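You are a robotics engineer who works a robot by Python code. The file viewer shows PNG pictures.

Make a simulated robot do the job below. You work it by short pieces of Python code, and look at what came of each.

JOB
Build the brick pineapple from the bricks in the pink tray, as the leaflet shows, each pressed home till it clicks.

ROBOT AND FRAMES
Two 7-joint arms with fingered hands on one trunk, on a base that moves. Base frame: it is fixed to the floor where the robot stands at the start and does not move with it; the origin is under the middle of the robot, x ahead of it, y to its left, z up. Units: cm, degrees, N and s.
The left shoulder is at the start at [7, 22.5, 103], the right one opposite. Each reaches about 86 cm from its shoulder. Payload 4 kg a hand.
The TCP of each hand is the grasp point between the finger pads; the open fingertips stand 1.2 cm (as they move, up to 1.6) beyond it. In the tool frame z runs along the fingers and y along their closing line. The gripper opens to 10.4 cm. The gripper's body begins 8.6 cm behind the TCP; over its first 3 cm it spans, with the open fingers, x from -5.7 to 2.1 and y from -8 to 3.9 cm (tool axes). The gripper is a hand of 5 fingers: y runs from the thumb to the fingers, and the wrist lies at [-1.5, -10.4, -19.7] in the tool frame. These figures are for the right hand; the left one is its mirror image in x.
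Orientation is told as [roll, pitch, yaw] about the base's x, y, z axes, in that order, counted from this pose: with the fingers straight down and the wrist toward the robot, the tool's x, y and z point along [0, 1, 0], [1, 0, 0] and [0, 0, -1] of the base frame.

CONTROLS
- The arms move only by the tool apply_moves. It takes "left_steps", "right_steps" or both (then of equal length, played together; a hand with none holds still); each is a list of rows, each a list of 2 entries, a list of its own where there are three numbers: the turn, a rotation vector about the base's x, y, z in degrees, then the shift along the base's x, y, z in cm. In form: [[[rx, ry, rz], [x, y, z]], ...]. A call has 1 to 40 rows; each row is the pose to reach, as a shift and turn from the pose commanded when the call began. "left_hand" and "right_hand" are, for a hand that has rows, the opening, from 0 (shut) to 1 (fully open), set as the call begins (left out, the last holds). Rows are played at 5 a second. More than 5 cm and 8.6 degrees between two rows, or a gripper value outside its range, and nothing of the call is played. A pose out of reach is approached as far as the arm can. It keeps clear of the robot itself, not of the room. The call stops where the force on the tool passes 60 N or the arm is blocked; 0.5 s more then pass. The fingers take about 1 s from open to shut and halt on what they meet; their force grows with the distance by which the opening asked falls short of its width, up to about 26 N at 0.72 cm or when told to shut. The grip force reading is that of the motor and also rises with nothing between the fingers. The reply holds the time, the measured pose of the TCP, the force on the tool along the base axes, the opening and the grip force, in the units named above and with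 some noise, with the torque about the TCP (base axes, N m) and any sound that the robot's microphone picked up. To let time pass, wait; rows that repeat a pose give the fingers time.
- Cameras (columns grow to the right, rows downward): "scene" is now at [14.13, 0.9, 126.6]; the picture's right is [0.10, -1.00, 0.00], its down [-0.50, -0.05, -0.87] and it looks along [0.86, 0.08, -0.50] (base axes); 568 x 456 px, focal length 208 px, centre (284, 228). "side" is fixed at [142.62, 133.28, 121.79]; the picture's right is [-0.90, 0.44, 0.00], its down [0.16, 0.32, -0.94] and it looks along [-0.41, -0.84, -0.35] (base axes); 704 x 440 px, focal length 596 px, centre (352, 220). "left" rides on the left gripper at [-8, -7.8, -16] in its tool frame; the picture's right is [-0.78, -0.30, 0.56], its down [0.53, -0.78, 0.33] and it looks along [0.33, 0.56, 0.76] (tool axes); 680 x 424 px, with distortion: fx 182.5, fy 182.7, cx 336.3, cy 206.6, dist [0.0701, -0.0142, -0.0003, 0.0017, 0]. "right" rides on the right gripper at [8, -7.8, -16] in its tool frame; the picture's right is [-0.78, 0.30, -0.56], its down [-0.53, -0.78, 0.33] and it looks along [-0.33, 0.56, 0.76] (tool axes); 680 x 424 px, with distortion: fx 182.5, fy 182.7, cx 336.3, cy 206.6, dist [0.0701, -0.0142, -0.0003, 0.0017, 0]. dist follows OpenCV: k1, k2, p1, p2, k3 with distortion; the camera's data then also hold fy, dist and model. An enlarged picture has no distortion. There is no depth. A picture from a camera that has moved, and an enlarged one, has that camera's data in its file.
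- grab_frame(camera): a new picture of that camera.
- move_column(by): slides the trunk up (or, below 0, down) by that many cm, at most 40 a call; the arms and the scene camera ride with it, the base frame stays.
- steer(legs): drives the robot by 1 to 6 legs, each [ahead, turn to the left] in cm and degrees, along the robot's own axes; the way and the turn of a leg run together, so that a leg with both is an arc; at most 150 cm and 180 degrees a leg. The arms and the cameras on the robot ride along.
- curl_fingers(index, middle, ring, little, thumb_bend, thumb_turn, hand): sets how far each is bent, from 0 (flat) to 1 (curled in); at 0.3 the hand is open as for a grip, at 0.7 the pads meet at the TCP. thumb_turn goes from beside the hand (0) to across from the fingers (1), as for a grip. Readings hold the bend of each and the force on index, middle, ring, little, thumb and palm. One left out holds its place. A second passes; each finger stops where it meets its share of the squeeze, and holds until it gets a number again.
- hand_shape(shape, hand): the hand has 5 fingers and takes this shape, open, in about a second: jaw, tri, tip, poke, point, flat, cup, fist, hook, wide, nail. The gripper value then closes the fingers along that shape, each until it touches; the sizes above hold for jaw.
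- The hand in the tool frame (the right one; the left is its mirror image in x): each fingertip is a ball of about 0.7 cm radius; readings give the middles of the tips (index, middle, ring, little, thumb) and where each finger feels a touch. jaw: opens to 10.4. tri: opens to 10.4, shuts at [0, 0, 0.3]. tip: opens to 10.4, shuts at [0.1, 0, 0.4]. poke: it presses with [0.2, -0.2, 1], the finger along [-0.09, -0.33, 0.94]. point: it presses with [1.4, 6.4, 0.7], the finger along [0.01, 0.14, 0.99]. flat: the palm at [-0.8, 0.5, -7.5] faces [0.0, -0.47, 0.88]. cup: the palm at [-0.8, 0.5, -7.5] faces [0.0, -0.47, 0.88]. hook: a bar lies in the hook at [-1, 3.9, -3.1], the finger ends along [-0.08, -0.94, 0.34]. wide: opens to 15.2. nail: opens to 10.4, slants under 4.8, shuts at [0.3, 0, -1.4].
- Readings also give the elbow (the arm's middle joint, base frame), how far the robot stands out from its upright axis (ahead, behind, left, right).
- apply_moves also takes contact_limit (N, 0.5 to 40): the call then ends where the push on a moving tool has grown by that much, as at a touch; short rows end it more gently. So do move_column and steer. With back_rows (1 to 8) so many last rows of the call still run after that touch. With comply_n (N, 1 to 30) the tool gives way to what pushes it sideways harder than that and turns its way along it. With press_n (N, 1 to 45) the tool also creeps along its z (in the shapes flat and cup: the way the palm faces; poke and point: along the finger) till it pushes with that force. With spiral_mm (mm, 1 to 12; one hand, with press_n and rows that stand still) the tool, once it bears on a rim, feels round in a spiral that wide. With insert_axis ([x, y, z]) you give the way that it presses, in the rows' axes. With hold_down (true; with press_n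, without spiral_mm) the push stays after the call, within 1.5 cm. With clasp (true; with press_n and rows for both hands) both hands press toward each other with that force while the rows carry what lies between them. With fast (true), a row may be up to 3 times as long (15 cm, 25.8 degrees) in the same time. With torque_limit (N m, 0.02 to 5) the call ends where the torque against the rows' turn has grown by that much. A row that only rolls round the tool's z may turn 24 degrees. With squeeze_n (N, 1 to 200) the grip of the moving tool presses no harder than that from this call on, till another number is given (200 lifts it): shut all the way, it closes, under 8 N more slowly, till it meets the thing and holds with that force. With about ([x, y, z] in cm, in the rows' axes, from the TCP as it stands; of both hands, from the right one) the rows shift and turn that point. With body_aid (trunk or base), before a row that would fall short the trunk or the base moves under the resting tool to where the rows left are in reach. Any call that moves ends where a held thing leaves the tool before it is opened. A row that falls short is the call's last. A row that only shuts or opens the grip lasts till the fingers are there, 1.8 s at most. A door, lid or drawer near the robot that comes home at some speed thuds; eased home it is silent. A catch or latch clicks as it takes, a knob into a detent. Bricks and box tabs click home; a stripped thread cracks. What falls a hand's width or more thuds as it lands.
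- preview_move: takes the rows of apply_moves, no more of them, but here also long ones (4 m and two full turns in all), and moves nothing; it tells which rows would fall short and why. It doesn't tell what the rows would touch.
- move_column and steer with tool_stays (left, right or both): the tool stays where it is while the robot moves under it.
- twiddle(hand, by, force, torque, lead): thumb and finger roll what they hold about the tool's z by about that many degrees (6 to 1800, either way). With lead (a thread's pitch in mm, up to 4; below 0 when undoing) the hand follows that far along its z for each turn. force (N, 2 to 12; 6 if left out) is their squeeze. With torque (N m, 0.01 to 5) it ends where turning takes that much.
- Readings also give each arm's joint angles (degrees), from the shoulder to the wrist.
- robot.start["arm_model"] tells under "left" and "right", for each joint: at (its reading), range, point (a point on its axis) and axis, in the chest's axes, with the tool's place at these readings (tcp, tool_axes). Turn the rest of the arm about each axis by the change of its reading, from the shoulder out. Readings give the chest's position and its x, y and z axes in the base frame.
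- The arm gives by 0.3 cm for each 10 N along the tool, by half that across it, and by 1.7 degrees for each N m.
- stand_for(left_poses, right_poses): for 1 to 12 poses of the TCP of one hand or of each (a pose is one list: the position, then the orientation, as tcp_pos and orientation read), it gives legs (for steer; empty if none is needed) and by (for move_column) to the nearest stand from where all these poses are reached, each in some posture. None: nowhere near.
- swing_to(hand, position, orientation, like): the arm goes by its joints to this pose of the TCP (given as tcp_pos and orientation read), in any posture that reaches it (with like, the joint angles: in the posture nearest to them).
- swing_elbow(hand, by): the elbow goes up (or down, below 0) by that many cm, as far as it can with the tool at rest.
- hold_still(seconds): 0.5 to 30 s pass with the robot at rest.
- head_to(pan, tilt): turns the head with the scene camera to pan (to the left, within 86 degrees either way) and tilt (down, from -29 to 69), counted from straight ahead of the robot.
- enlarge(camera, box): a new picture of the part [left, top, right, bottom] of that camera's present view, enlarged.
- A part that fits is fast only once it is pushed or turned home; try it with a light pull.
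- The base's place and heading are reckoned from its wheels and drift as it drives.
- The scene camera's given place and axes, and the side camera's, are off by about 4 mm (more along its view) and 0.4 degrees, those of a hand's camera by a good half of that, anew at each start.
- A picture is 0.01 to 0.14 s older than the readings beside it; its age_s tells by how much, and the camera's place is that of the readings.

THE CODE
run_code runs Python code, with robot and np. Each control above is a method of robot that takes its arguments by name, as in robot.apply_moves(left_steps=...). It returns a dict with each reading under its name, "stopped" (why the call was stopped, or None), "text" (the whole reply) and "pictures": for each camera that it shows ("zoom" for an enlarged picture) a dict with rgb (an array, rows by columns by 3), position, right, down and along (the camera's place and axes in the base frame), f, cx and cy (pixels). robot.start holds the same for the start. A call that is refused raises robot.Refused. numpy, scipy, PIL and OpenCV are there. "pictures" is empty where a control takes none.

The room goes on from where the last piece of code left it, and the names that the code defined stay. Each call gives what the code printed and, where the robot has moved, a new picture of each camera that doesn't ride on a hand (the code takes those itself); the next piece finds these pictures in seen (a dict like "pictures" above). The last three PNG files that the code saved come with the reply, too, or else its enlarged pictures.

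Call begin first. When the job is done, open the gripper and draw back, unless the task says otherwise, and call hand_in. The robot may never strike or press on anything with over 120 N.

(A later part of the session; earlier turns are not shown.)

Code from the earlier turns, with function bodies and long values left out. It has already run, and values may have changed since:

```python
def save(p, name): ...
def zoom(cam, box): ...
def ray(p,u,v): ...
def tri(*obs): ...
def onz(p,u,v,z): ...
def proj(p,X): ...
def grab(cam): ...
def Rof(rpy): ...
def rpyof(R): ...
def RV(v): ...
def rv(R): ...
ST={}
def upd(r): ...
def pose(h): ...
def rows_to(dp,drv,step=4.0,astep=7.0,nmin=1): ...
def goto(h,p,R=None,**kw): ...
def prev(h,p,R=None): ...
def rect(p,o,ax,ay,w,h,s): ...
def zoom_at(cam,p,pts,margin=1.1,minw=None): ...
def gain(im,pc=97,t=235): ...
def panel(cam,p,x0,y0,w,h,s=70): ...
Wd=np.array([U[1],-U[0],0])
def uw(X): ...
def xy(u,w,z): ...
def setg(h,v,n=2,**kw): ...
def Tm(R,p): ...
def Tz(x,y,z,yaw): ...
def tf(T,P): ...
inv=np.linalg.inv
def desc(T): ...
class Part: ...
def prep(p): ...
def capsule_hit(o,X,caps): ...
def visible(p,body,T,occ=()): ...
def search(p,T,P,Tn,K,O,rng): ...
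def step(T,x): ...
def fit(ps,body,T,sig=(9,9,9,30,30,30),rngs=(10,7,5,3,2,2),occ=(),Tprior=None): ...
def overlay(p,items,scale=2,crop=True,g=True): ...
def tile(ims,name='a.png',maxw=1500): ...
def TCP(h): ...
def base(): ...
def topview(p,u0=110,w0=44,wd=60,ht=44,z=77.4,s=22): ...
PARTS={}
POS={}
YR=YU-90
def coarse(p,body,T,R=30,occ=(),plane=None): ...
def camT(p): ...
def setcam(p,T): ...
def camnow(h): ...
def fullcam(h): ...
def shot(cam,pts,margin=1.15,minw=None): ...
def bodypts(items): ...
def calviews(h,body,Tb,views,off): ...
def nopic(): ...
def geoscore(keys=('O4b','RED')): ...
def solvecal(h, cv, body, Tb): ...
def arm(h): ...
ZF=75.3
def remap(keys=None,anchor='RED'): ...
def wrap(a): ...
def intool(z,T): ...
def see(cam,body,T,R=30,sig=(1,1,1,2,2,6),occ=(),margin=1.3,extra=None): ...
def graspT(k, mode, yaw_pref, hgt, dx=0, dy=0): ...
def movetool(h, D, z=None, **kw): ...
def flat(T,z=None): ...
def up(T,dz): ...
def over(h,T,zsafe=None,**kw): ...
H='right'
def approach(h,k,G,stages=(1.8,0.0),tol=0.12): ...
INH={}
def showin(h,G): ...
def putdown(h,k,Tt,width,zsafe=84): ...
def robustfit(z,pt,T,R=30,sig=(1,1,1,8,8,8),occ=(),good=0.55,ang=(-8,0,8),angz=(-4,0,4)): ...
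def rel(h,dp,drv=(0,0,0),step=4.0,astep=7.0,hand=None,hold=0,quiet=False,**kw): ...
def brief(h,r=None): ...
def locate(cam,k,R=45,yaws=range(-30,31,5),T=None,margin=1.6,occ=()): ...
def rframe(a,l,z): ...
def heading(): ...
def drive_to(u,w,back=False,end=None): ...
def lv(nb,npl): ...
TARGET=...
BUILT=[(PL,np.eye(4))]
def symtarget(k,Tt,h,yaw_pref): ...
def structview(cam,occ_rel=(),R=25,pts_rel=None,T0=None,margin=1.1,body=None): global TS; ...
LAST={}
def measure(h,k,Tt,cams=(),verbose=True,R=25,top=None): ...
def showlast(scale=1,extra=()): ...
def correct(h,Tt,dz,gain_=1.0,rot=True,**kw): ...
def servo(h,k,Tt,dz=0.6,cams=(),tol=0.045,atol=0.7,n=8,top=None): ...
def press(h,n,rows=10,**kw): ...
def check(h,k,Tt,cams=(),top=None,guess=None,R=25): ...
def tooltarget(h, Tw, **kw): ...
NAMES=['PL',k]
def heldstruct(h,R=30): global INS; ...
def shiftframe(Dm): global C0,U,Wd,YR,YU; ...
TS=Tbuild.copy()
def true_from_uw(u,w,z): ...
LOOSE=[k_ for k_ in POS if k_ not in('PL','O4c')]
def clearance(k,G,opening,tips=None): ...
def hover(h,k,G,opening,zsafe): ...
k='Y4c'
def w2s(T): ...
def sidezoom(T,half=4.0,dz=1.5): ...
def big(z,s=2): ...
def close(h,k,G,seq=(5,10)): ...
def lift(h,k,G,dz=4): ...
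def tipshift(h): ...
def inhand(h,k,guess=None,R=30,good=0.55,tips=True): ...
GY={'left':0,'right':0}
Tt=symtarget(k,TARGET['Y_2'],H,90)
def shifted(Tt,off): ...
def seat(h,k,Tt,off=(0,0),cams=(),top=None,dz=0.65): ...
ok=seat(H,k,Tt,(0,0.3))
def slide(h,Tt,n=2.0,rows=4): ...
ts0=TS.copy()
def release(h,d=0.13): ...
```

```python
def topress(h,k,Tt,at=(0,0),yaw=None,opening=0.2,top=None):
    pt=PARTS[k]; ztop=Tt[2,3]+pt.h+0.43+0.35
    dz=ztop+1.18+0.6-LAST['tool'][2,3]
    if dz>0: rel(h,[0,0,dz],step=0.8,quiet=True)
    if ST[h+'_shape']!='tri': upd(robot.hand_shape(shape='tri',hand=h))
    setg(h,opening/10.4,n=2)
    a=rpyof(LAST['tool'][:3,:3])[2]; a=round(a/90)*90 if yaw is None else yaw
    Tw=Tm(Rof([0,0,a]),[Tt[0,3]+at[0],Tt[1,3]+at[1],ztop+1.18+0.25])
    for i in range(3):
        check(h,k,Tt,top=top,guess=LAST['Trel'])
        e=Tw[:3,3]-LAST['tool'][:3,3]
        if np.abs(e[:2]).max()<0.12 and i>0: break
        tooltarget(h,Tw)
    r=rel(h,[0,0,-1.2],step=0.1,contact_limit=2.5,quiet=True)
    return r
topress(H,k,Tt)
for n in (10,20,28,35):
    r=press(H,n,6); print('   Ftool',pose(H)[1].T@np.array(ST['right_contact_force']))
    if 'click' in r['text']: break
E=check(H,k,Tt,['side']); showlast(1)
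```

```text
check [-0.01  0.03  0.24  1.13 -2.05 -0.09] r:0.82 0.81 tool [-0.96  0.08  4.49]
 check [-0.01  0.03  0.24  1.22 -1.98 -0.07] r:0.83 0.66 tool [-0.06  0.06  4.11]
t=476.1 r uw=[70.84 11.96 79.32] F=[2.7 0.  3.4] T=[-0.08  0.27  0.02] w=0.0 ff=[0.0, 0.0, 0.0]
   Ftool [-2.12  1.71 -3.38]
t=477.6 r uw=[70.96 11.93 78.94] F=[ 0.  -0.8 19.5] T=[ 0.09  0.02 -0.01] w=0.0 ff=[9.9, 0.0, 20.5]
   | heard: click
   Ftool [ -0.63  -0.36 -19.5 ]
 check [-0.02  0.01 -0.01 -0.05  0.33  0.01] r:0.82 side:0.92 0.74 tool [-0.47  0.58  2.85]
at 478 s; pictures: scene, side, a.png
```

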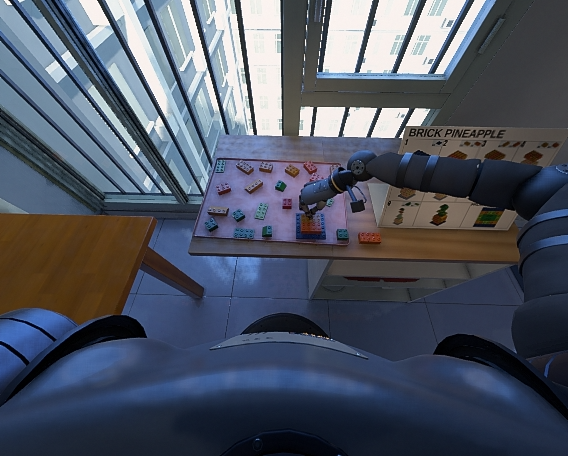

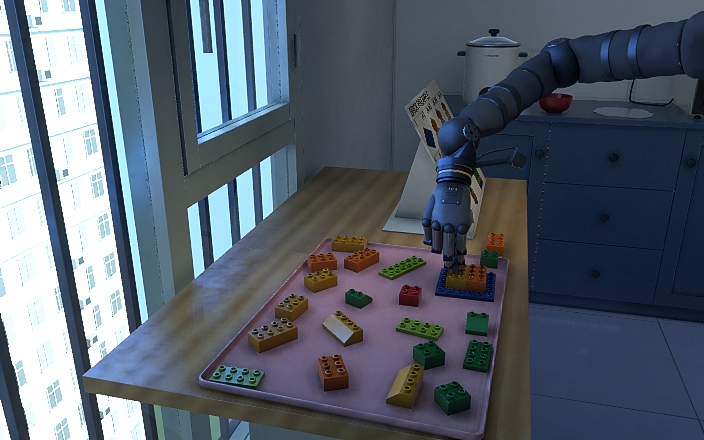

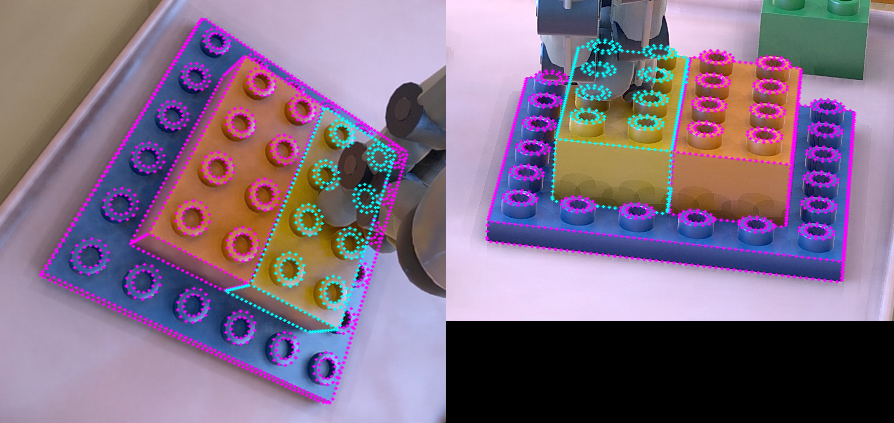

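```python
print(ST['right_fingertips'],ST['right_touch'],ST['right_bend'])
def finish(h,k,Tt,top=None):
    r=press(h,1.5,4); rel(h,[0,0,3.0],step=0.6,quiet=True,hold=1)
    E=check(h,k,Tt,['side'],top=top)
    return E
def commit(k,Tt):
    BUILT.append((PARTS[k],Tt.copy())); NAMES.append(k)
    if k in LOOSE: LOOSE.remove(k)
    print('model at',uw(TS[:3,3]),round(wrap(desc(TS)[5]-YR+90),1),NAMES)
E=finish(H,k,Tt); commit(k,Tt)
k='O4b'; POS[k][2,3]=75.0; G=graspT(k,'ends',60,1.5); print(clearance(k,G,7.8), rpyof((POS[k]@G)[:3,:3])[2]-YR)
print(prev(H,(POS[k]@G)[:3,3]+[0,0,4],(POS[k]@G)[:3,:3])['stopped']); nopic()
```

```text
[[0.75, -0.42, 0.17], [-0.92, -0.46, -0.01], [-2.49, -0.34, -6.57], [-3.62, -0.49, -7.01], [0.09, 0.67, -0.16]] [[0.51, -0.07, 0.39], None, None, None, [0.05, 0.41, 0.09]] [0.72, 0.74, 1.0, 1.0, 0.75, 1.0]
t=478.9 r uw=[70.6  11.73 78.99] F=[ 0.1 -0.1  1.6] T=[ 0.02  0.06 -0.01] w=0.0 ff=[0.1, 0.0, 0.0]
 check [-0.01  0.01 -0.   -0.04  0.12 -0.14] r:0.85 side:0.96 0.9 tool [-0.51  0.67  5.84]
model at [70.04  9.55 75.4 ] 0.9 ['PL', 'O4c', 'Y4c']
[((1.56, 'G3'), [56.4, 4.8]), ((1.58, 'G3'), [56.4, 6.5]), ((9, ''), [47.2, 5.7])] 90.34392887199317
every row is in reach
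right fingertips at the last pose, as now bent (base frame): [[68.7, 54.3, 80.4], [69.6, 52.8, 80.7], [70.9, 52.0, 87.0], [71.8, 51.2, 87.5], [69.7, 54.3, 80.7]]
None
at 482 s; pictures: scene, side
```

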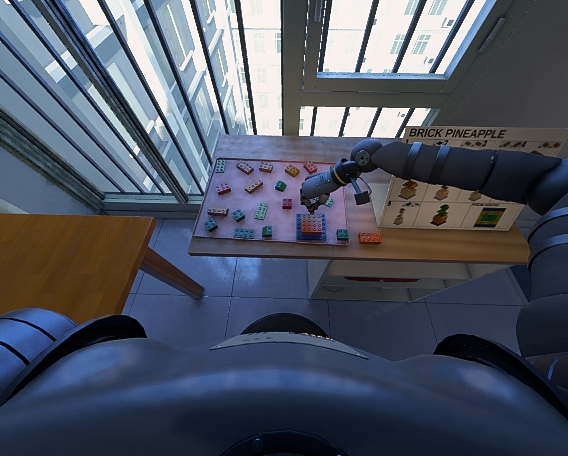

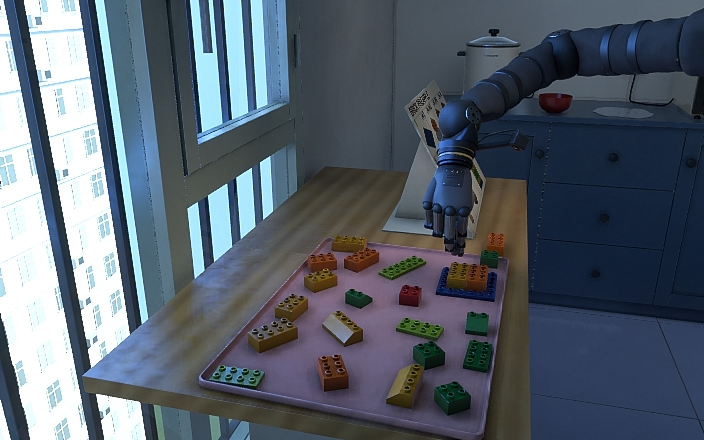

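```python
def pick(h,k,G,opening,zsafe,seq=(5,),shape='tri',yaws=(0,)):
    upd(robot.hand_shape(shape=shape,hand=h))
    hover(h,k,G,opening,zsafe)
    T,inf,z=locate(h,k,yaws=yaws)
    assert inf['inl']>0.5
    ok=approach(h,k,G)
    assert ok
    GY[h]=inv(G)[1,3]
    close(h,k,G,seq); return lift(h,k,G)
T,inf,z=pick(H,k,G,7.8,83,(5,))
for i in range(2):
    upd(robot.hold_still(seconds=1.5)); T,inf,z=inhand(H,k); showin(H,G)
print(ST['right_fingertips'],ST.get('right_touch'),ST['right_gripper_force'])
tile([overlay(z,[(PARTS[k],T)],1)])
```

```text
right tcp [51.69  5.56 81.07] yaw 90.2 q [79.0, 69.4, -101.8, 106.6, 116.4, -50.6, -69.3] elbow [ 24.14 -16.38 111.74]
 located O4b [51.67  6.16 75.08] -89.4 0.95
 approach 1.8 inl 0.95 move [-0.53  0.18  2.68] [ 0.17 -0.02 -0.44]
 approach 0.0 inl 0.95 move [0.07 0.   1.85] [-0.09 -0.01 -0.13]
 at grasp: rest [-0.03 -0.06 -0.12] [-0.16 -0.08 -0.16] 0.9
t=494.2 r uw=[51.69  6.11 76.52] F=[ 1.1 -0.7  0. ] T=[-0.03 -0.04 -0.04] w=6.0 ff=[2.2, 2.3, 4.7]
 tool in brick [-0.05 -0.01  1.49] turn [-0.35 -0.73 -0.42]
t=495.7 r uw=[51.71  6.19 80.56] F=[1.2 0.1 0.5] T=[0.01 0.01 0.02] w=5.99 ff=[2.3, 2.4, 4.6]
 tool in brick [-0.03 -0.02  1.52] turn [-1.06 -1.02 -0.51]
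  inl 0.88 bottom z 78.96752995385668
 tool in brick [-0.03 -0.02  1.53] turn [-1.06 -1.06 -0.52]
 tool in brick [-0.03 -0.02  1.52] turn [-1.06 -1.06 -0.52]
[[0.9, 3.75, 0.42], [-0.9, 3.68, 0.39], [-2.54, -0.63, -6.35], [-3.67, -0.64, -6.87], [-0.03, -3.85, 0.25]] [[0.87, 3.18, 0.39], [-0.96, 3.19, 0.41], None, None, [0.0, -3.15, 0.34]] 5.2
at 499 s; pictures: scene, side, a.png
```

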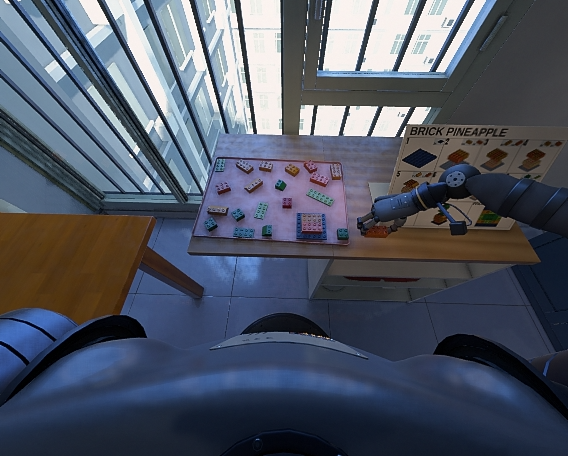

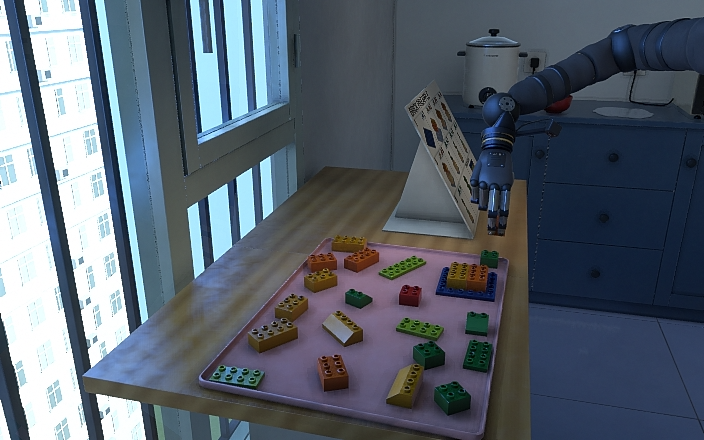

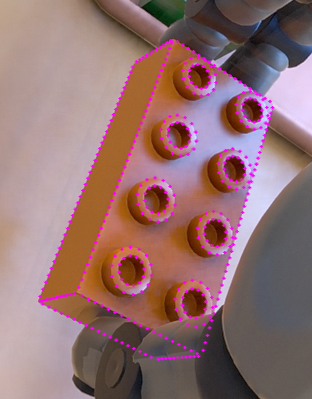

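```python
def engage(h,k,Tt,n=6,top=None,cams=()):
    E=LAST['E']; r=rel(h,[0,0,-(E[2]-0.3)],step=0.08,quiet=True)
    r=press(h,2.5,4)
    for i in range(n):
        E=measure(h,k,Tt,cams,top=top)
        if E[2]<0.385 and np.abs(E[:2]).max()<0.05 and abs(E[5])<0.8: return True
        assert np.abs(E[:2]).max()<0.5 and np.abs(E[3:5]).max()<6
        slide(h,Tt)
    return False
Tt=symtarget(k,TARGET['O_3'],H,0)
over(H,TS@up(Tt,1.5)@inv(INH[H]),83); arm(H)
ok=seat(H,k,Tt)
ok=ok and engage(H,k,Tt); print(ok)
E=measure(H,k,Tt,['side']); showlast(1)
```

```text
right tcp [70.    9.56 81.1 ] yaw 0.1 q [70.2, 34.2, -95.7, 120.9, 30.9, -83.9, 93.2] elbow [ 37.34  -2.87 104.74]
 err [ 0.07  0.19  1.61  0.21 -0.46 -0.18]  r:0.86/0.87
 err [ 0.02  0.03  0.59  0.29 -0.36 -0.09]  r:0.81/0.87
 servo True
t=506.4 r uw=[70.22  9.49 79.71] F=[ 0.2 -1.2  2.7] T=[-0.01 -0.04  0.  ] w=6.02 ff=[2.3, 2.7, 4.7]
 err [ 0.01  0.01  0.36  0.59 -0.14 -0.05]  r:0.78/0.87
True
 err [ 0.    0.    0.36  0.25 -0.11  0.01] hand only [ 0.    0.02  0.36  0.63 -0.09 -0.03] r:0.79/0.87 side:0.92 joint:0.87
at 506 s; pictures: scene, side, a.png
```

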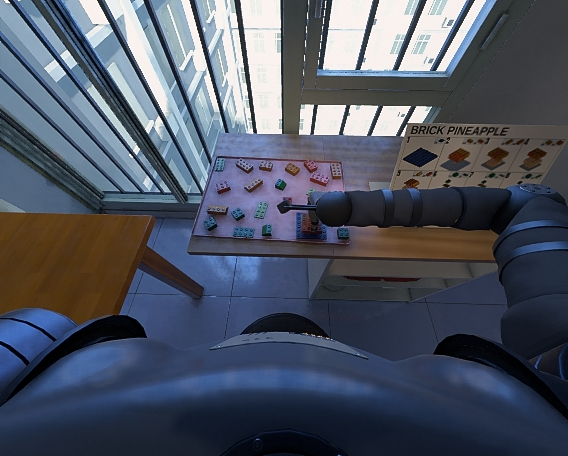

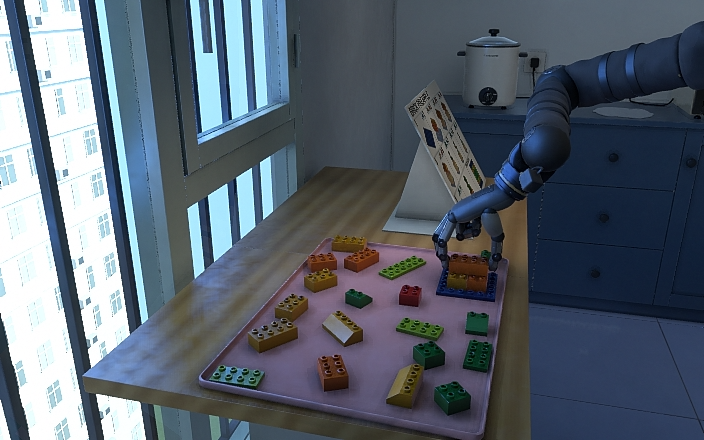

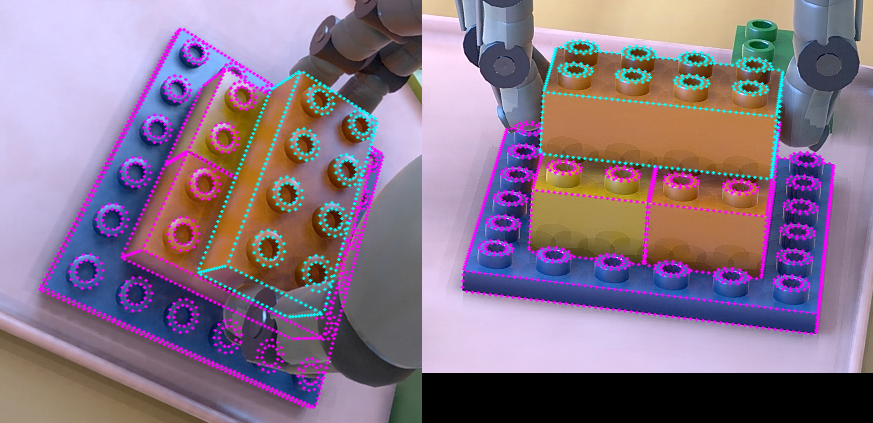

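```python
r=press(H,6,4); r=press(H,1.5,3)
release(H,0.10)
rel(H,[0,0,5],step=1,quiet=True)
E=check(H,k,Tt,['side'])
r=upd(robot.hand_shape(shape='poke',hand=H)); print(ST['right_fingertips'],ST['right_bend'],ST['right_width'])
E=check(H,k,Tt,['side'],guess=LAST['Trel'])
zs=sidezoom(TCP(H),6,0)
tile([overlay(LAST['zs'][0],[(BUILT,np.eye(4)),(PARTS[k],LAST['Trel'])],1,False),big(zs,1)])
```

```text
t=507.4 r uw=[70.19  9.44 79.69] F=[-0.7  0.1  6.2] T=[ 0.   -0.03 -0.01] w=5.96 ff=[2.2, 2.8, 5.3]
t=508.2 r uw=[70.27  9.48 79.86] F=[-0.3  0.4  1.9] T=[ 0.    0.01 -0.02] w=5.98 ff=[2.4, 2.7, 4.8]
 bend [0.47, 0.47, 1.0, 1.0, 0.47, 1.0]
t=509.5 r uw=[70.28  9.48 79.82] F=[-0.1 -0.7 -0.3] T=[0.03 0.   0.  ] w=8.04 ff=[0.0, 0.0, 0.0]
 tips [[0.62, 4.45, 0.41], [-1.06, 4.88, 0.39], [-2.47, -0.5, -6.36], [-3.65, -0.55, -7.04], [-0.17, -5.04, 0.29]] fingers
 check [ 0.01 -0.    0.34  0.14 -0.1  -0.1 ] r:0.87 side:0.92 0.91 tool [0.01 0.03 6.74]
[[0.26, 0.33, 0.48], [-0.9, -0.3, -4.48], [-2.55, -0.67, -4.93], [-3.85, -0.82, -5.34], [1.26, 0.07, -3.56]] [0.69, 0.91, 0.91, 0.91, 1.0, 0.9] 0.0
 check [ 0.01  0.    0.34  0.17 -0.07 -0.08] r:0.84 side:0.92 0.85 tool [0.07 0.03 6.73]
at 513 s; pictures: scene, side, a.png
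```

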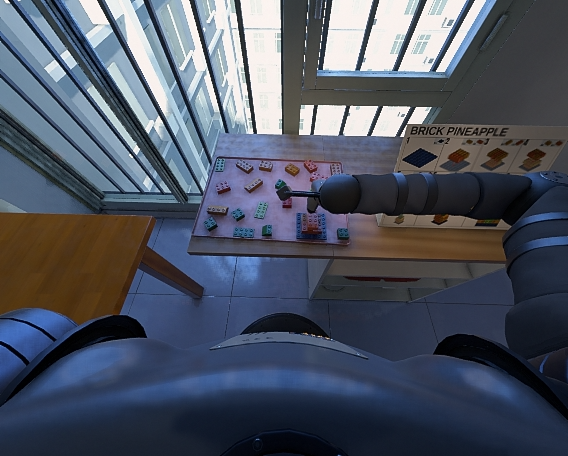

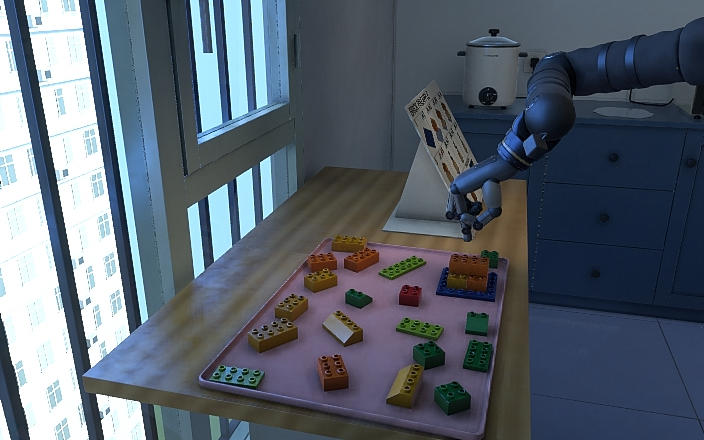

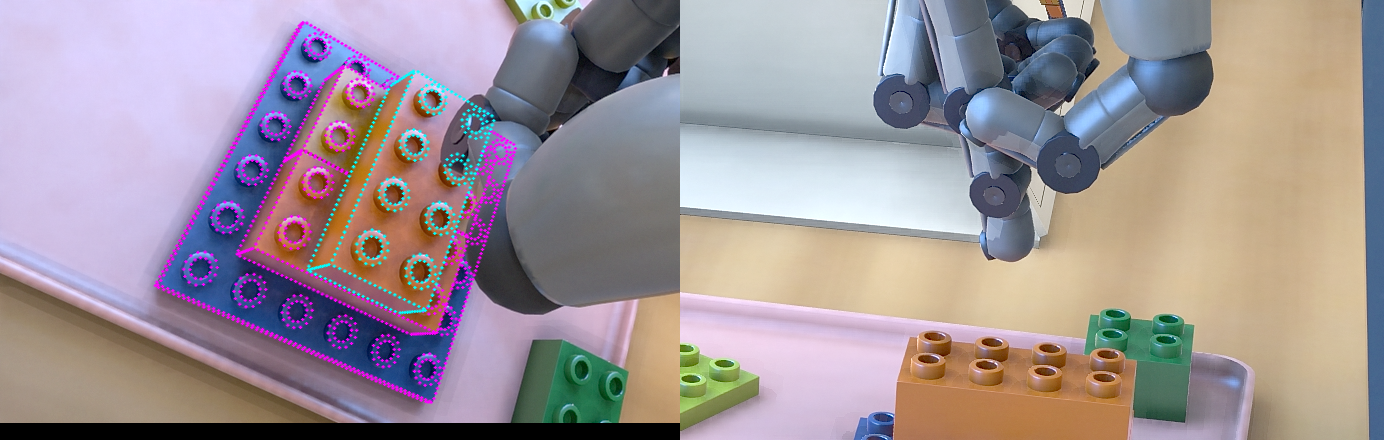

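```python
def pokeR(h,yaw):
    fd=np.array([-0.09 if h=='right' else 0.09,-0.33,0.94]); fd/=np.linalg.norm(fd)
    Rb=Rof([0,0,yaw]); d=Rb@fd; ax=np.cross(d,[0,0,-1.]); an=np.degrees(np.arcsin(np.linalg.norm(ax)))
    return RV(ax/np.linalg.norm(ax)*an)@Rb
TIP={'right':np.array([0.25,0.3,0.48]),'left':np.array([-0.25,0.3,0.48])}
def topoke(h,k,Tt,at=(0,0),yaw=45,top=None,tol=0.13):
    pt=PARTS[k]; ztop=Tt[2,3]+pt.h+0.43+0.35
    yawS=YR+yaw-desc(TS)[5]
    Rw=pokeR(h,yawS); c=np.array([Tt[0,3]+at[0],Tt[1,3]+at[1],ztop+0.8+0.35]); Tw=Tm(Rw,c-Rw@TIP[h])
    r=tooltarget(h,up(Tw,1.5),step=2)
    if 'out of reach' in r['text']: brief(h,r)
    for i in range(4):
        check(h,k,Tt,top=top,guess=LAST['Trel'])
        e=c-tf(LAST['tool'],TIP[h]); print('   tip off',e)
        if np.abs(e[:2]).max()<tol and i>0: break
        tooltarget(h,Tw)
    return rel(h,[0,0,-(abs(e[2])+0.45)],step=0.1,contact_limit=2,quiet=True)
def pokepress(h,stages=(8,16,24,32),rows=6,**kw):
    for n in stages:
        r=press(h,n,rows,**kw)
        if 'click' in r['text']: return True
    return False
topoke(H,k,Tt); arm(H)
print(pokepress(H)); print(ST['right_fingertips'][0],ST['right_touch'])
zs=sidezoom(TS@Tt,6,1); tile([big(zs,1)])
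```

```text
check [-0.01 -0.    0.32  0.01  0.09  0.03] r:0.93 0.78 tool [0.06 0.48 5.74]
   tip off [ 0.03 -0.05 -1.57]
 check [-0.01 -0.01  0.31 -0.01 -0.04  0.09] r:0.87 0.68 tool [0.01 0.43 4.18]
   tip off [ 0.09 -0.1  -0.01]
right tcp [69.68  9.34 81.62] yaw 43.7 q [66.8, 54.9, -100.0, 121.2, 15.2, -26.2, 63.7] elbow [ 28.51 -10.86 106.46]
t=518.0 r uw=[69.69  9.41 81.08] F=[ 1.3 -0.6  6.7] T=[-0.01 -0.03 -0.01] w=0.0 ff=[7.1, 0.0, 0.1]
t=519.6 r uw=[69.77  9.43 80.89] F=[-0.5 -0.5 13.3] T=[ 0.01 -0.07  0.  ] w=0.0 ff=[14.5, 0.0, 0.0]
t=521.0 r uw=[69.91  9.48 80.63] F=[-2.2 -2.  24. ] T=[ 0.01 -0.06 -0.02] w=0.0 ff=[24.7, 0.1, 0.0]
   | heard: click
True
[0.16, -0.04, 0.26] [[0.02, 0.39, 0.92], None, None, None, None]
at 521 s; pictures: scene, side, a.png
```

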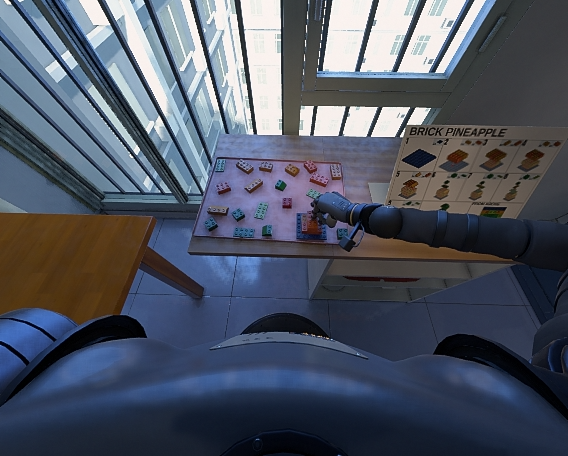

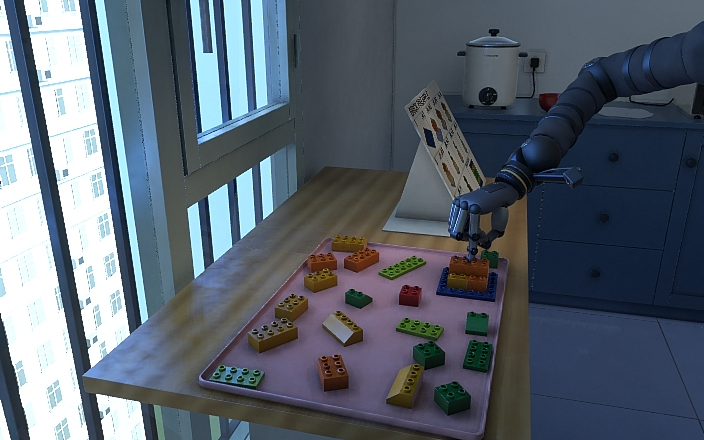

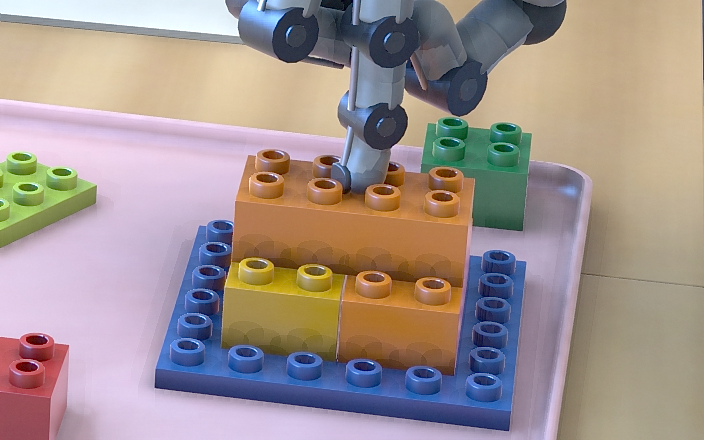

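```python
E=finish(H,k,Tt); commit(k,Tt)
def leafclear(h='right'):
    T=TCP(h); s=1 if h=='right' else -1
    wr=tf(T,[-1.5*s,-10.4,-19.7]); el=np.array(ST[h+'_elbow']); cam=tf(T,[8*s,-7.8,-16])
    pts=np.vstack([np.linspace(wr,el,15),np.linspace(wr,tf(T,[-1.5*s,-2,-9]),6),cam[None]])
    q=np.array([uw(p) for p in pts])
    g=np.array([[u,11+14.7*t,75+26.5*t] for u in np.linspace(4.5,47,18) for t in np.linspace(0,1,14)])
    return round(float(np.linalg.norm(q[:,None]-g[None],axis=2).min()),1)
def arm(h): print(h,'tcp',uw(ST[h+'_tcp_pos']),'yaw',round(ST[h+'_orientation'][2]-YR,1),'q',ST[h+'_joint angles'],'elbow',uw(ST[h+'_elbow']),'leaf',leafclear(h))
over(H,Tm(Rof([0,0,YR-10]),xy(66,24,85)),86); arm(H)
k='Y4b'; T,inf,z=locate(H,k,yaws=(0,),margin=2.0)
R=shot(H,[xy(u,w,ZF) for u in(56,74) for w in(26,40)],1.0)
tile([big(R,1),topview(R,76,42,22,18,ZF,32)])
print(uw(R['position']))
```

```text
t=522.1 r uw=[69.83  9.24 80.63] F=[0.1 0.3 2.7] T=[0.   0.02 0.01] w=0.0 ff=[2.6, 0.0, 0.0]
 check [0.   0.   0.01 0.5  0.01 0.  ] r:0.93 side:0.94 0.79 tool [0.08 0.48 5.67]
model at [70.11  9.3  75.47] 1.0 ['PL', 'O4c', 'Y4c', 'O4b']
right tcp [65.96 24.04 84.78] yaw -10.0 q [79.1, 30.6, -93.1, 95.3, 42.6, -75.6, 83.3] elbow [ 39.31  -0.62 108.99] leaf 17.9
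 located Y4b [60.61 33.44 75.54] -175.6 0.69
[ 75.57  17.55 100.96]
at 528 s; pictures: scene, side, a.png
```

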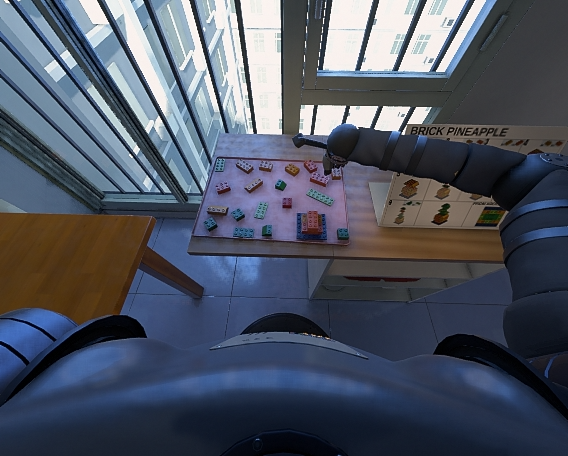

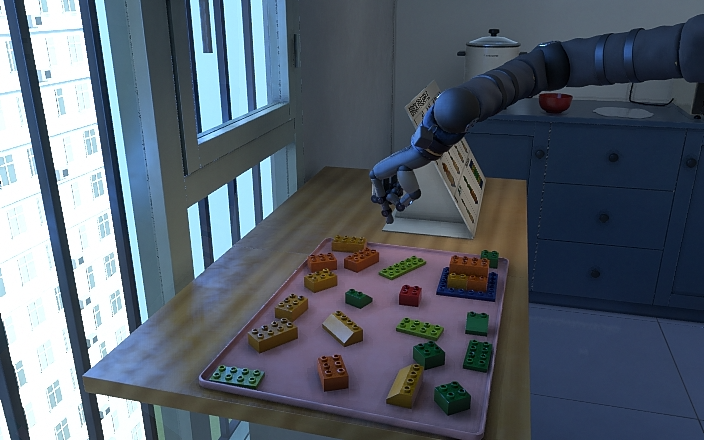

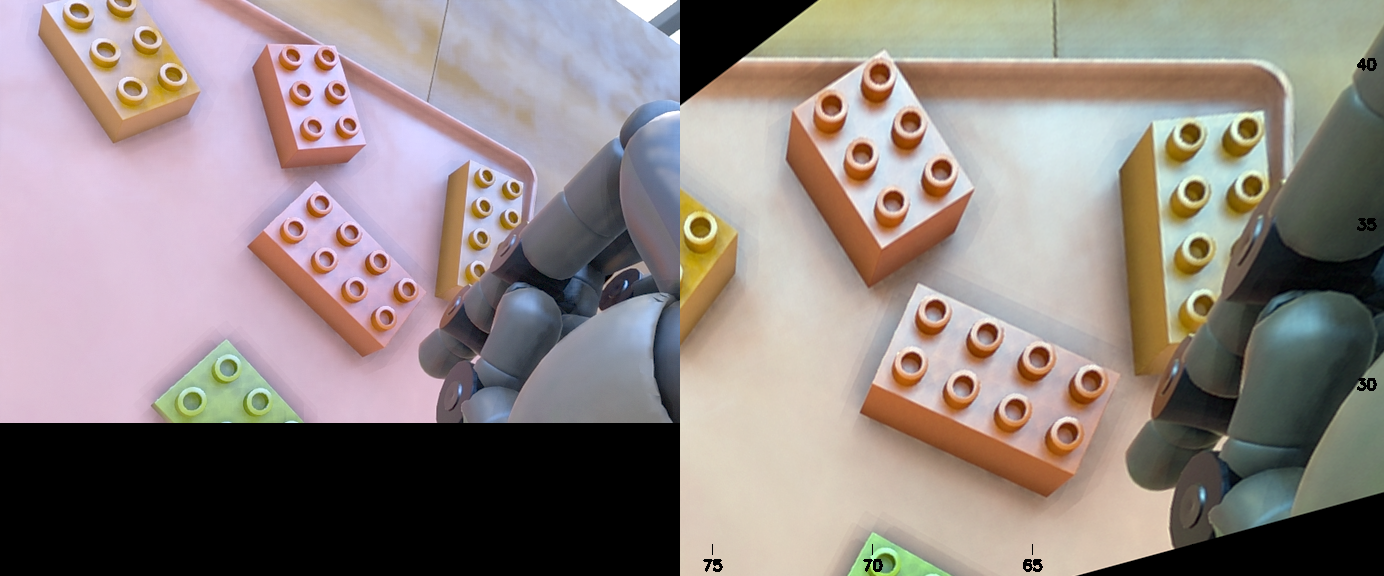

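```python
G=graspT(k,'ends',0,1.5); print(clearance(k,G,7.2))
T,inf,z=pick(H,k,G,7.2,85,(5,)); arm(H)
for i in range(1):
    upd(robot.hold_still(seconds=1.5)); T,inf,z=inhand(H,k); showin(H,G)
print(ST['right_fingertips'],ST.get('right_touch'),ST['right_gripper_force'])
tile([overlay(z,[(PARTS[k],T)],1)])
```

```text
[((5.89, 'O3a'), [61.8, 37.7]), ((7.51, 'O3a'), [60.1, 37.8]), ((2.44, 'O4a'), [60.3, 29.2])]
right tcp [60.45 33.25 81.34] yaw 4.2 q [77.2, 30.1, -93.2, 70.3, 53.9, -50.0, 50.9] elbow [ 39.51  -0.69 107.8 ] leaf 10.2
 located Y4b [60.72 33.36 75.51] -175.4 0.94
 approach 1.8 inl 0.95 move [0.38 0.05 2.59] [ 0.01 -0.13 -0.3 ]
 approach 0.0 inl 0.91 move [0.13 0.   1.93] [ 0.01 -0.07  0.28]
 at grasp: rest [-0.03 -0.04 -0.12] [ 0.01  0.13 -0.01] 0.89
t=538.3 r uw=[60.87 33.33 77.23] F=[0.1 0.  2.7] T=[0.04 0.14 0.02] w=5.46 ff=[0.0, 0.0, 0.1]
 tool in brick [-0.65  0.01  1.83] turn [-0.4  -0.18 -0.89]
t=540.2 r uw=[61.07 33.55 81.01] F=[ 0.4 -0.2  1. ] T=[ 0.01  0.02 -0.01] w=2.03 ff=[0.0, 0.0, 0.1]
 tool in brick [-1.46  0.3   2.15] turn [ 6.6  -7.65 -4.59]
  inl 0.23 bottom z 78.65041265236123
right tcp [61.07 33.55 81.01] yaw 4.5 q [77.3, 29.2, -93.5, 69.7, 54.3, -50.2, 50.8] elbow [ 39.94  -0.5  108.24] leaf 10.4
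 tool in brick [-0.83  1.19  2.06] turn [ -2.53 -17.93  -6.36]
[[0.82, 0.32, 0.34], [-0.88, 0.23, 0.32], [-2.52, -0.69, -6.21], [-3.55, -0.7, -6.69], [0.0, -0.62, 0.34]] [[0.08, -0.13, 0.73], None, None, None, None] 5.2
at 542 s; pictures: scene, side, a.png
```

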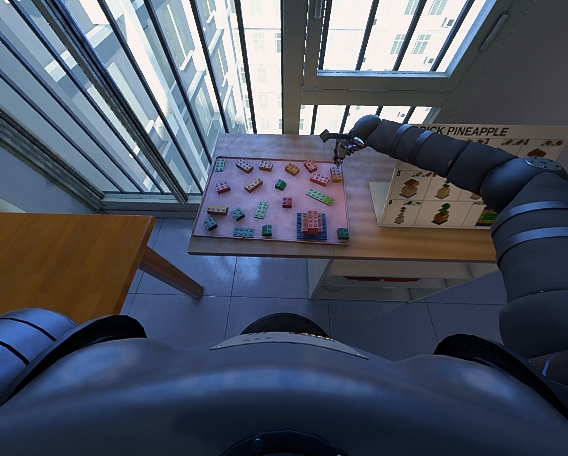

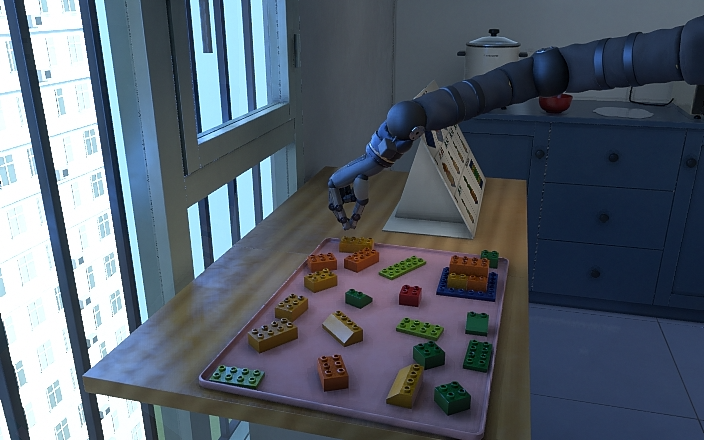

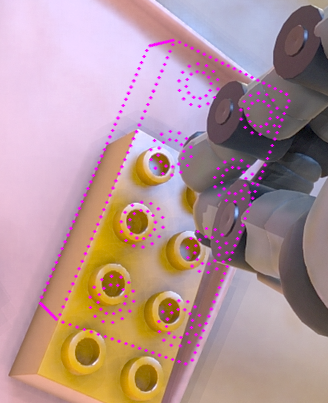

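```python
setg(H,7.6/10.4,n=3)
POS[k]=POS[k].copy(); POS[k][:3,3]-=Wd*1.3
T,inf,z=locate(H,k,R=45,yaws=(-6,-3,0,3,6))
G=graspT(k,'ends',0,1.5); ok=approach(H,k,G)
def probe(h,k,tag=''):
    T,inf,z=see(h,PARTS[k],POS[k],R=25,sig=(1,1,1,3,3,6)); POS[k]=flat(T,ZF); Tb_=inv(T)@z['tcp']; ft=np.array(ST[h+'_fingertips'])[[0,1,4]]
    print(tag,'brick',uw(T[:3,3]),desc(T)[3:5],'tips in brick',tf(Tb_,ft).round(2).tolist(),'ff',[ST[h+'_finger forces'][i] for i in(0,1,4)],'F',ST[h+'_contact_force'],'g',ST[h+'_gripper_force'],inf['inl']); return z,T
probe(H,k)
ty=pose(H)[1][:,1]
for i in range(4):
    rel(H,-ty*0.35,step=0.12,hold=2,quiet=True,contact_limit=4); z,T=probe(H,k,i)
zs=sidezoom(POS[k],5); tile([big(zs,1),overlay(z,[(PARTS[k],T)],1)])
```

```text
located Y4b [60.84 31.83 75.38] -174.2 0.84
 approach 1.8 inl 0.84 move [-0.   -1.52  2.24] [-0.23  0.09 -1.29]
 approach 0.0 inl 0.93 move [0.12 0.06 1.77] [-0.22  0.19 -0.26]
 at grasp: rest [-0.   -0.04  0.06] [ 0.24 -0.37  0.24] 0.92
 brick [60.88 31.82 75.4 ] [0.36 0.33] tips in brick [[-4.56, -0.89, 1.15], [-4.5, 0.91, 1.15], [4.6, -0.04, 1.25]] ff [0.0, 0.0, 0.1] F [0.2, -1.0, 0.1] g 0.0 0.92
0 brick [60.84 31.84 75.55] [0.31 0.4 ] tips in brick [[-4.2, -0.92, 1.09], [-4.13, 0.88, 1.1], [4.97, -0.08, 1.21]] ff [0.1, 0.0, 0.1] F [0.6, -0.5, -0.6] g 0.2 0.94
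1 brick [60.8  31.69 75.45] [0.37 0.41] tips in brick [[-3.98, -0.91, 1.18], [-3.91, 0.89, 1.19], [5.19, -0.05, 1.28]] ff [0.0, 0.0, 0.0] F [-0.5, -0.5, 0.1] g 0.0 0.94
2 brick [60.78 31.49 75.54] [0.37 0.51] tips in brick [[-3.94, -0.94, 1.2], [-3.88, 0.87, 1.21], [5.23, -0.04, 1.3]] ff [0.1, 0.1, 0.0] F [-0.3, 0.0, 0.8] g 0.0 0.94
3 brick [60.92 31.02 75.5 ] [0.39 0.42] tips in brick [[-3.94, -0.93, 1.16], [-3.89, 0.87, 1.17], [5.22, -0.04, 1.27]] ff [0.0, 0.1, 0.0] F [0.7, -0.2, -0.4] g 0.0 0.93
at 551 s; pictures: scene, side, a.png
```

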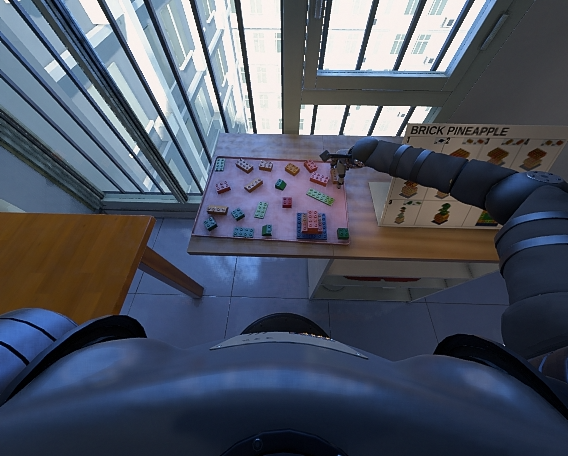

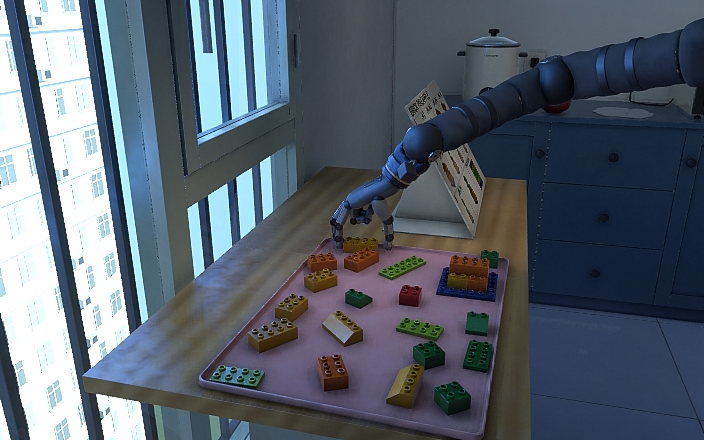

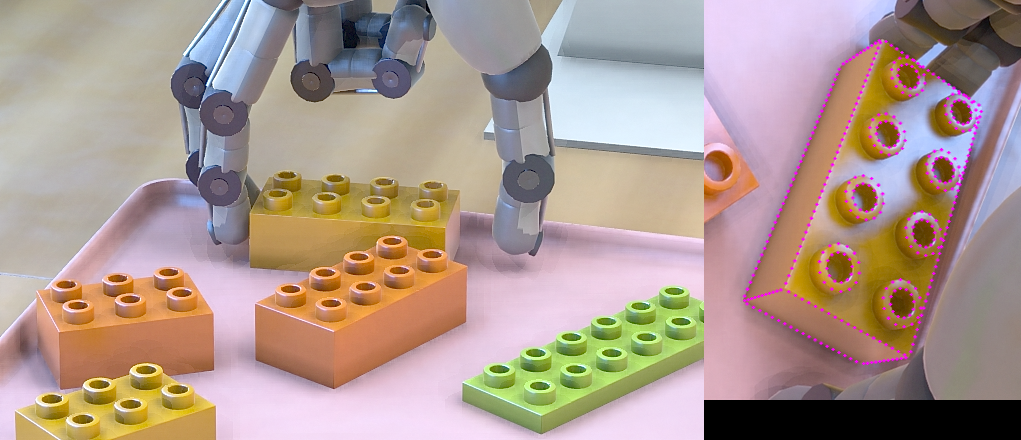

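```python
ok=approach(H,k,G,stages=(0.0,))
for wv in (6.7,6.35,6.0,5.65):
    r=setg(H,wv/10.4,n=3,squeeze_n=5); z,T=probe(H,k,f'{wv} w={ST["right_width"]}'); print('    ',ST['right_bend'],ST.get('right_touch'))
zs=sidezoom(POS[k],5); tile([big(zs,1),overlay(z,[(PARTS[k],T)],1)])
```

```text
approach 0.0 inl 0.93 move [-0.03  0.58  0.08] [ 0.28 -0.29  0.52]
 at grasp: rest [-0.04  0.02  0.04] [-0.22  0.15  0.12] 0.9
6.7 w=6.66 brick [60.85 31.04 75.55] [0.36 0.5 ] tips in brick [[-4.04, -0.99, 1.1], [-4.02, 0.88, 1.04], [4.2, -0.04, 1.28]] ff [0.1, 0.0, 0.1] F [0.3, -0.7, -0.1] g 0.1 0.9
     [0.44, 0.44, 0.95, 0.96, 0.45, 0.99] [[0.08, -0.13, 0.73], None, None, None, None]
6.35 w=6.38 brick [60.87 31.06 75.54] [0.36 0.47] tips in brick [[-3.96, -0.86, 1.1], [-3.9, 0.91, 1.19], [3.91, 0.0, 1.24]] ff [0.1, 0.0, 0.0] F [-0.5, -0.5, 0.5] g 0.1 0.87
     [0.45, 0.45, 0.95, 0.96, 0.46, 1.0] [[0.08, -0.13, 0.73], None, None, None, None]
6.0 w=5.89 brick [60.83 31.21 75.38] [0.53 0.36] tips in brick [[-3.7, -0.85, 1.27], [-3.65, 0.84, 1.3], [3.7, 0.01, 1.46]] ff [0.1, 0.2, 0.2] F [0.6, -3.4, 4.3] g 1.3 0.85
     [0.47, 0.47, 0.99, 1.0, 0.48, 1.0] [[0.08, -0.13, 0.73], None, None, None, None]
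5.65 w=5.82 brick [60.86 31.22 75.34] [0.52 0.22] tips in brick [[-3.67, -0.85, 1.33], [-3.62, 0.84, 1.37], [3.67, -0.0, 1.46]] ff [0.1, 0.2, 0.2] F [0.8, -1.4, 6.2] g 4.0 0.84
     [0.47, 0.47, 0.99, 1.0, 0.48, 1.0] [[0.08, -0.13, 0.73], None, None, None, None]
at 556 s; pictures: scene, side, a.png
```

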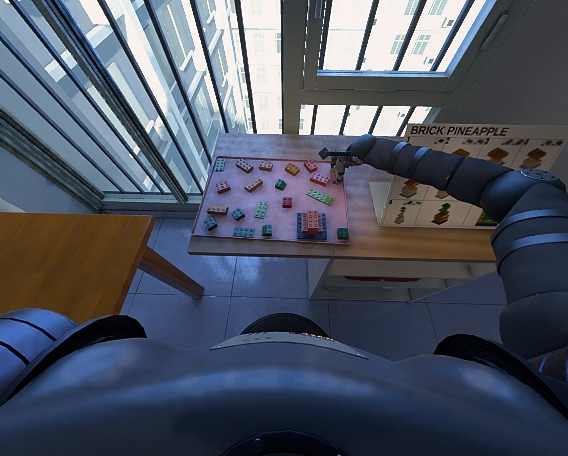

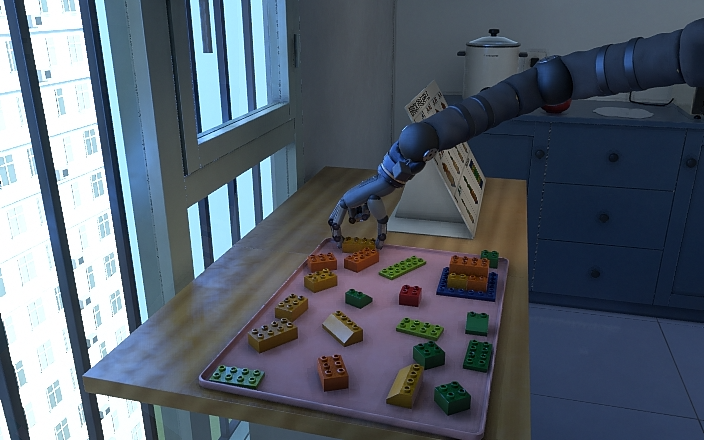

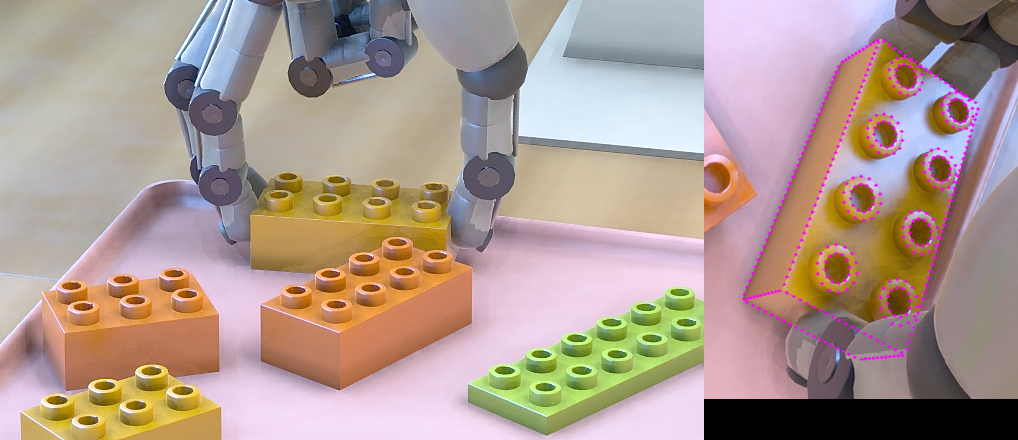

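```python
def probe2(h,k,tag=''):
    T,inf,z=inhand(h,k); Tb_=inv(INH[h]); ft=np.array(ST[h+'_fingertips'])[[0,1,4]]
    print(tag,'brick',uw(T[:3,3]),desc(T)[3:5],'tips in brick',tf(Tb_,ft).round(2).tolist(),'ff',[ST[h+'_finger forces'][i] for i in(0,1,4)],'F',ST[h+'_contact_force'],'g',ST[h+'_gripper_force'],'w',ST[h+'_width'],inf['inl']); return z,T
INH[H]=inv(z['tcp'])@T
for i in range(4):
    rel(H,[0,0,0.25],step=0.12,hold=2,quiet=True); z,T=probe2(H,k,i)
zs=sidezoom(POS[k],5); tile([big(zs,1),overlay(z,[(PARTS[k],T)],1)])
```

```text
0 brick [60.77 31.1  75.42] [0.48 0.49] tips in brick [[-3.65, -0.8, 1.5], [-3.61, 0.89, 1.53], [3.68, 0.07, 1.67]] ff [0.2, 0.2, 0.2] F [2.0, -2.3, 6.6] g 3.1 w 5.8 0.85
1 brick [61.   31.19 75.58] [0.48 0.24] tips in brick [[-3.46, -0.82, 1.68], [-3.66, 0.95, 1.67], [3.48, 0.18, 1.84]] ff [0.3, 0.2, 0.4] F [2.2, -0.8, 6.2] g 1.8 w 5.71 0.83
2 brick [61.   31.05 75.38] [0.39 0.16] tips in brick [[-3.53, -0.78, 2.34], [-3.47, 1.09, 2.26], [3.44, 0.21, 2.4]] ff [0.0, 0.1, 0.0] F [0.1, -0.8, 12.0] g 0.1 w 5.47 0.85
3 brick [60.96 31.06 75.42] [0.35 0.19] tips in brick [[-3.51, -0.81, 2.37], [-3.45, 1.06, 2.29], [3.58, 0.1, 2.46]] ff [0.1, 0.1, 0.1] F [0.3, -0.8, 7.4] g 0.5 w 5.57 0.82
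at 562 s; pictures: scene, side, a.png
```

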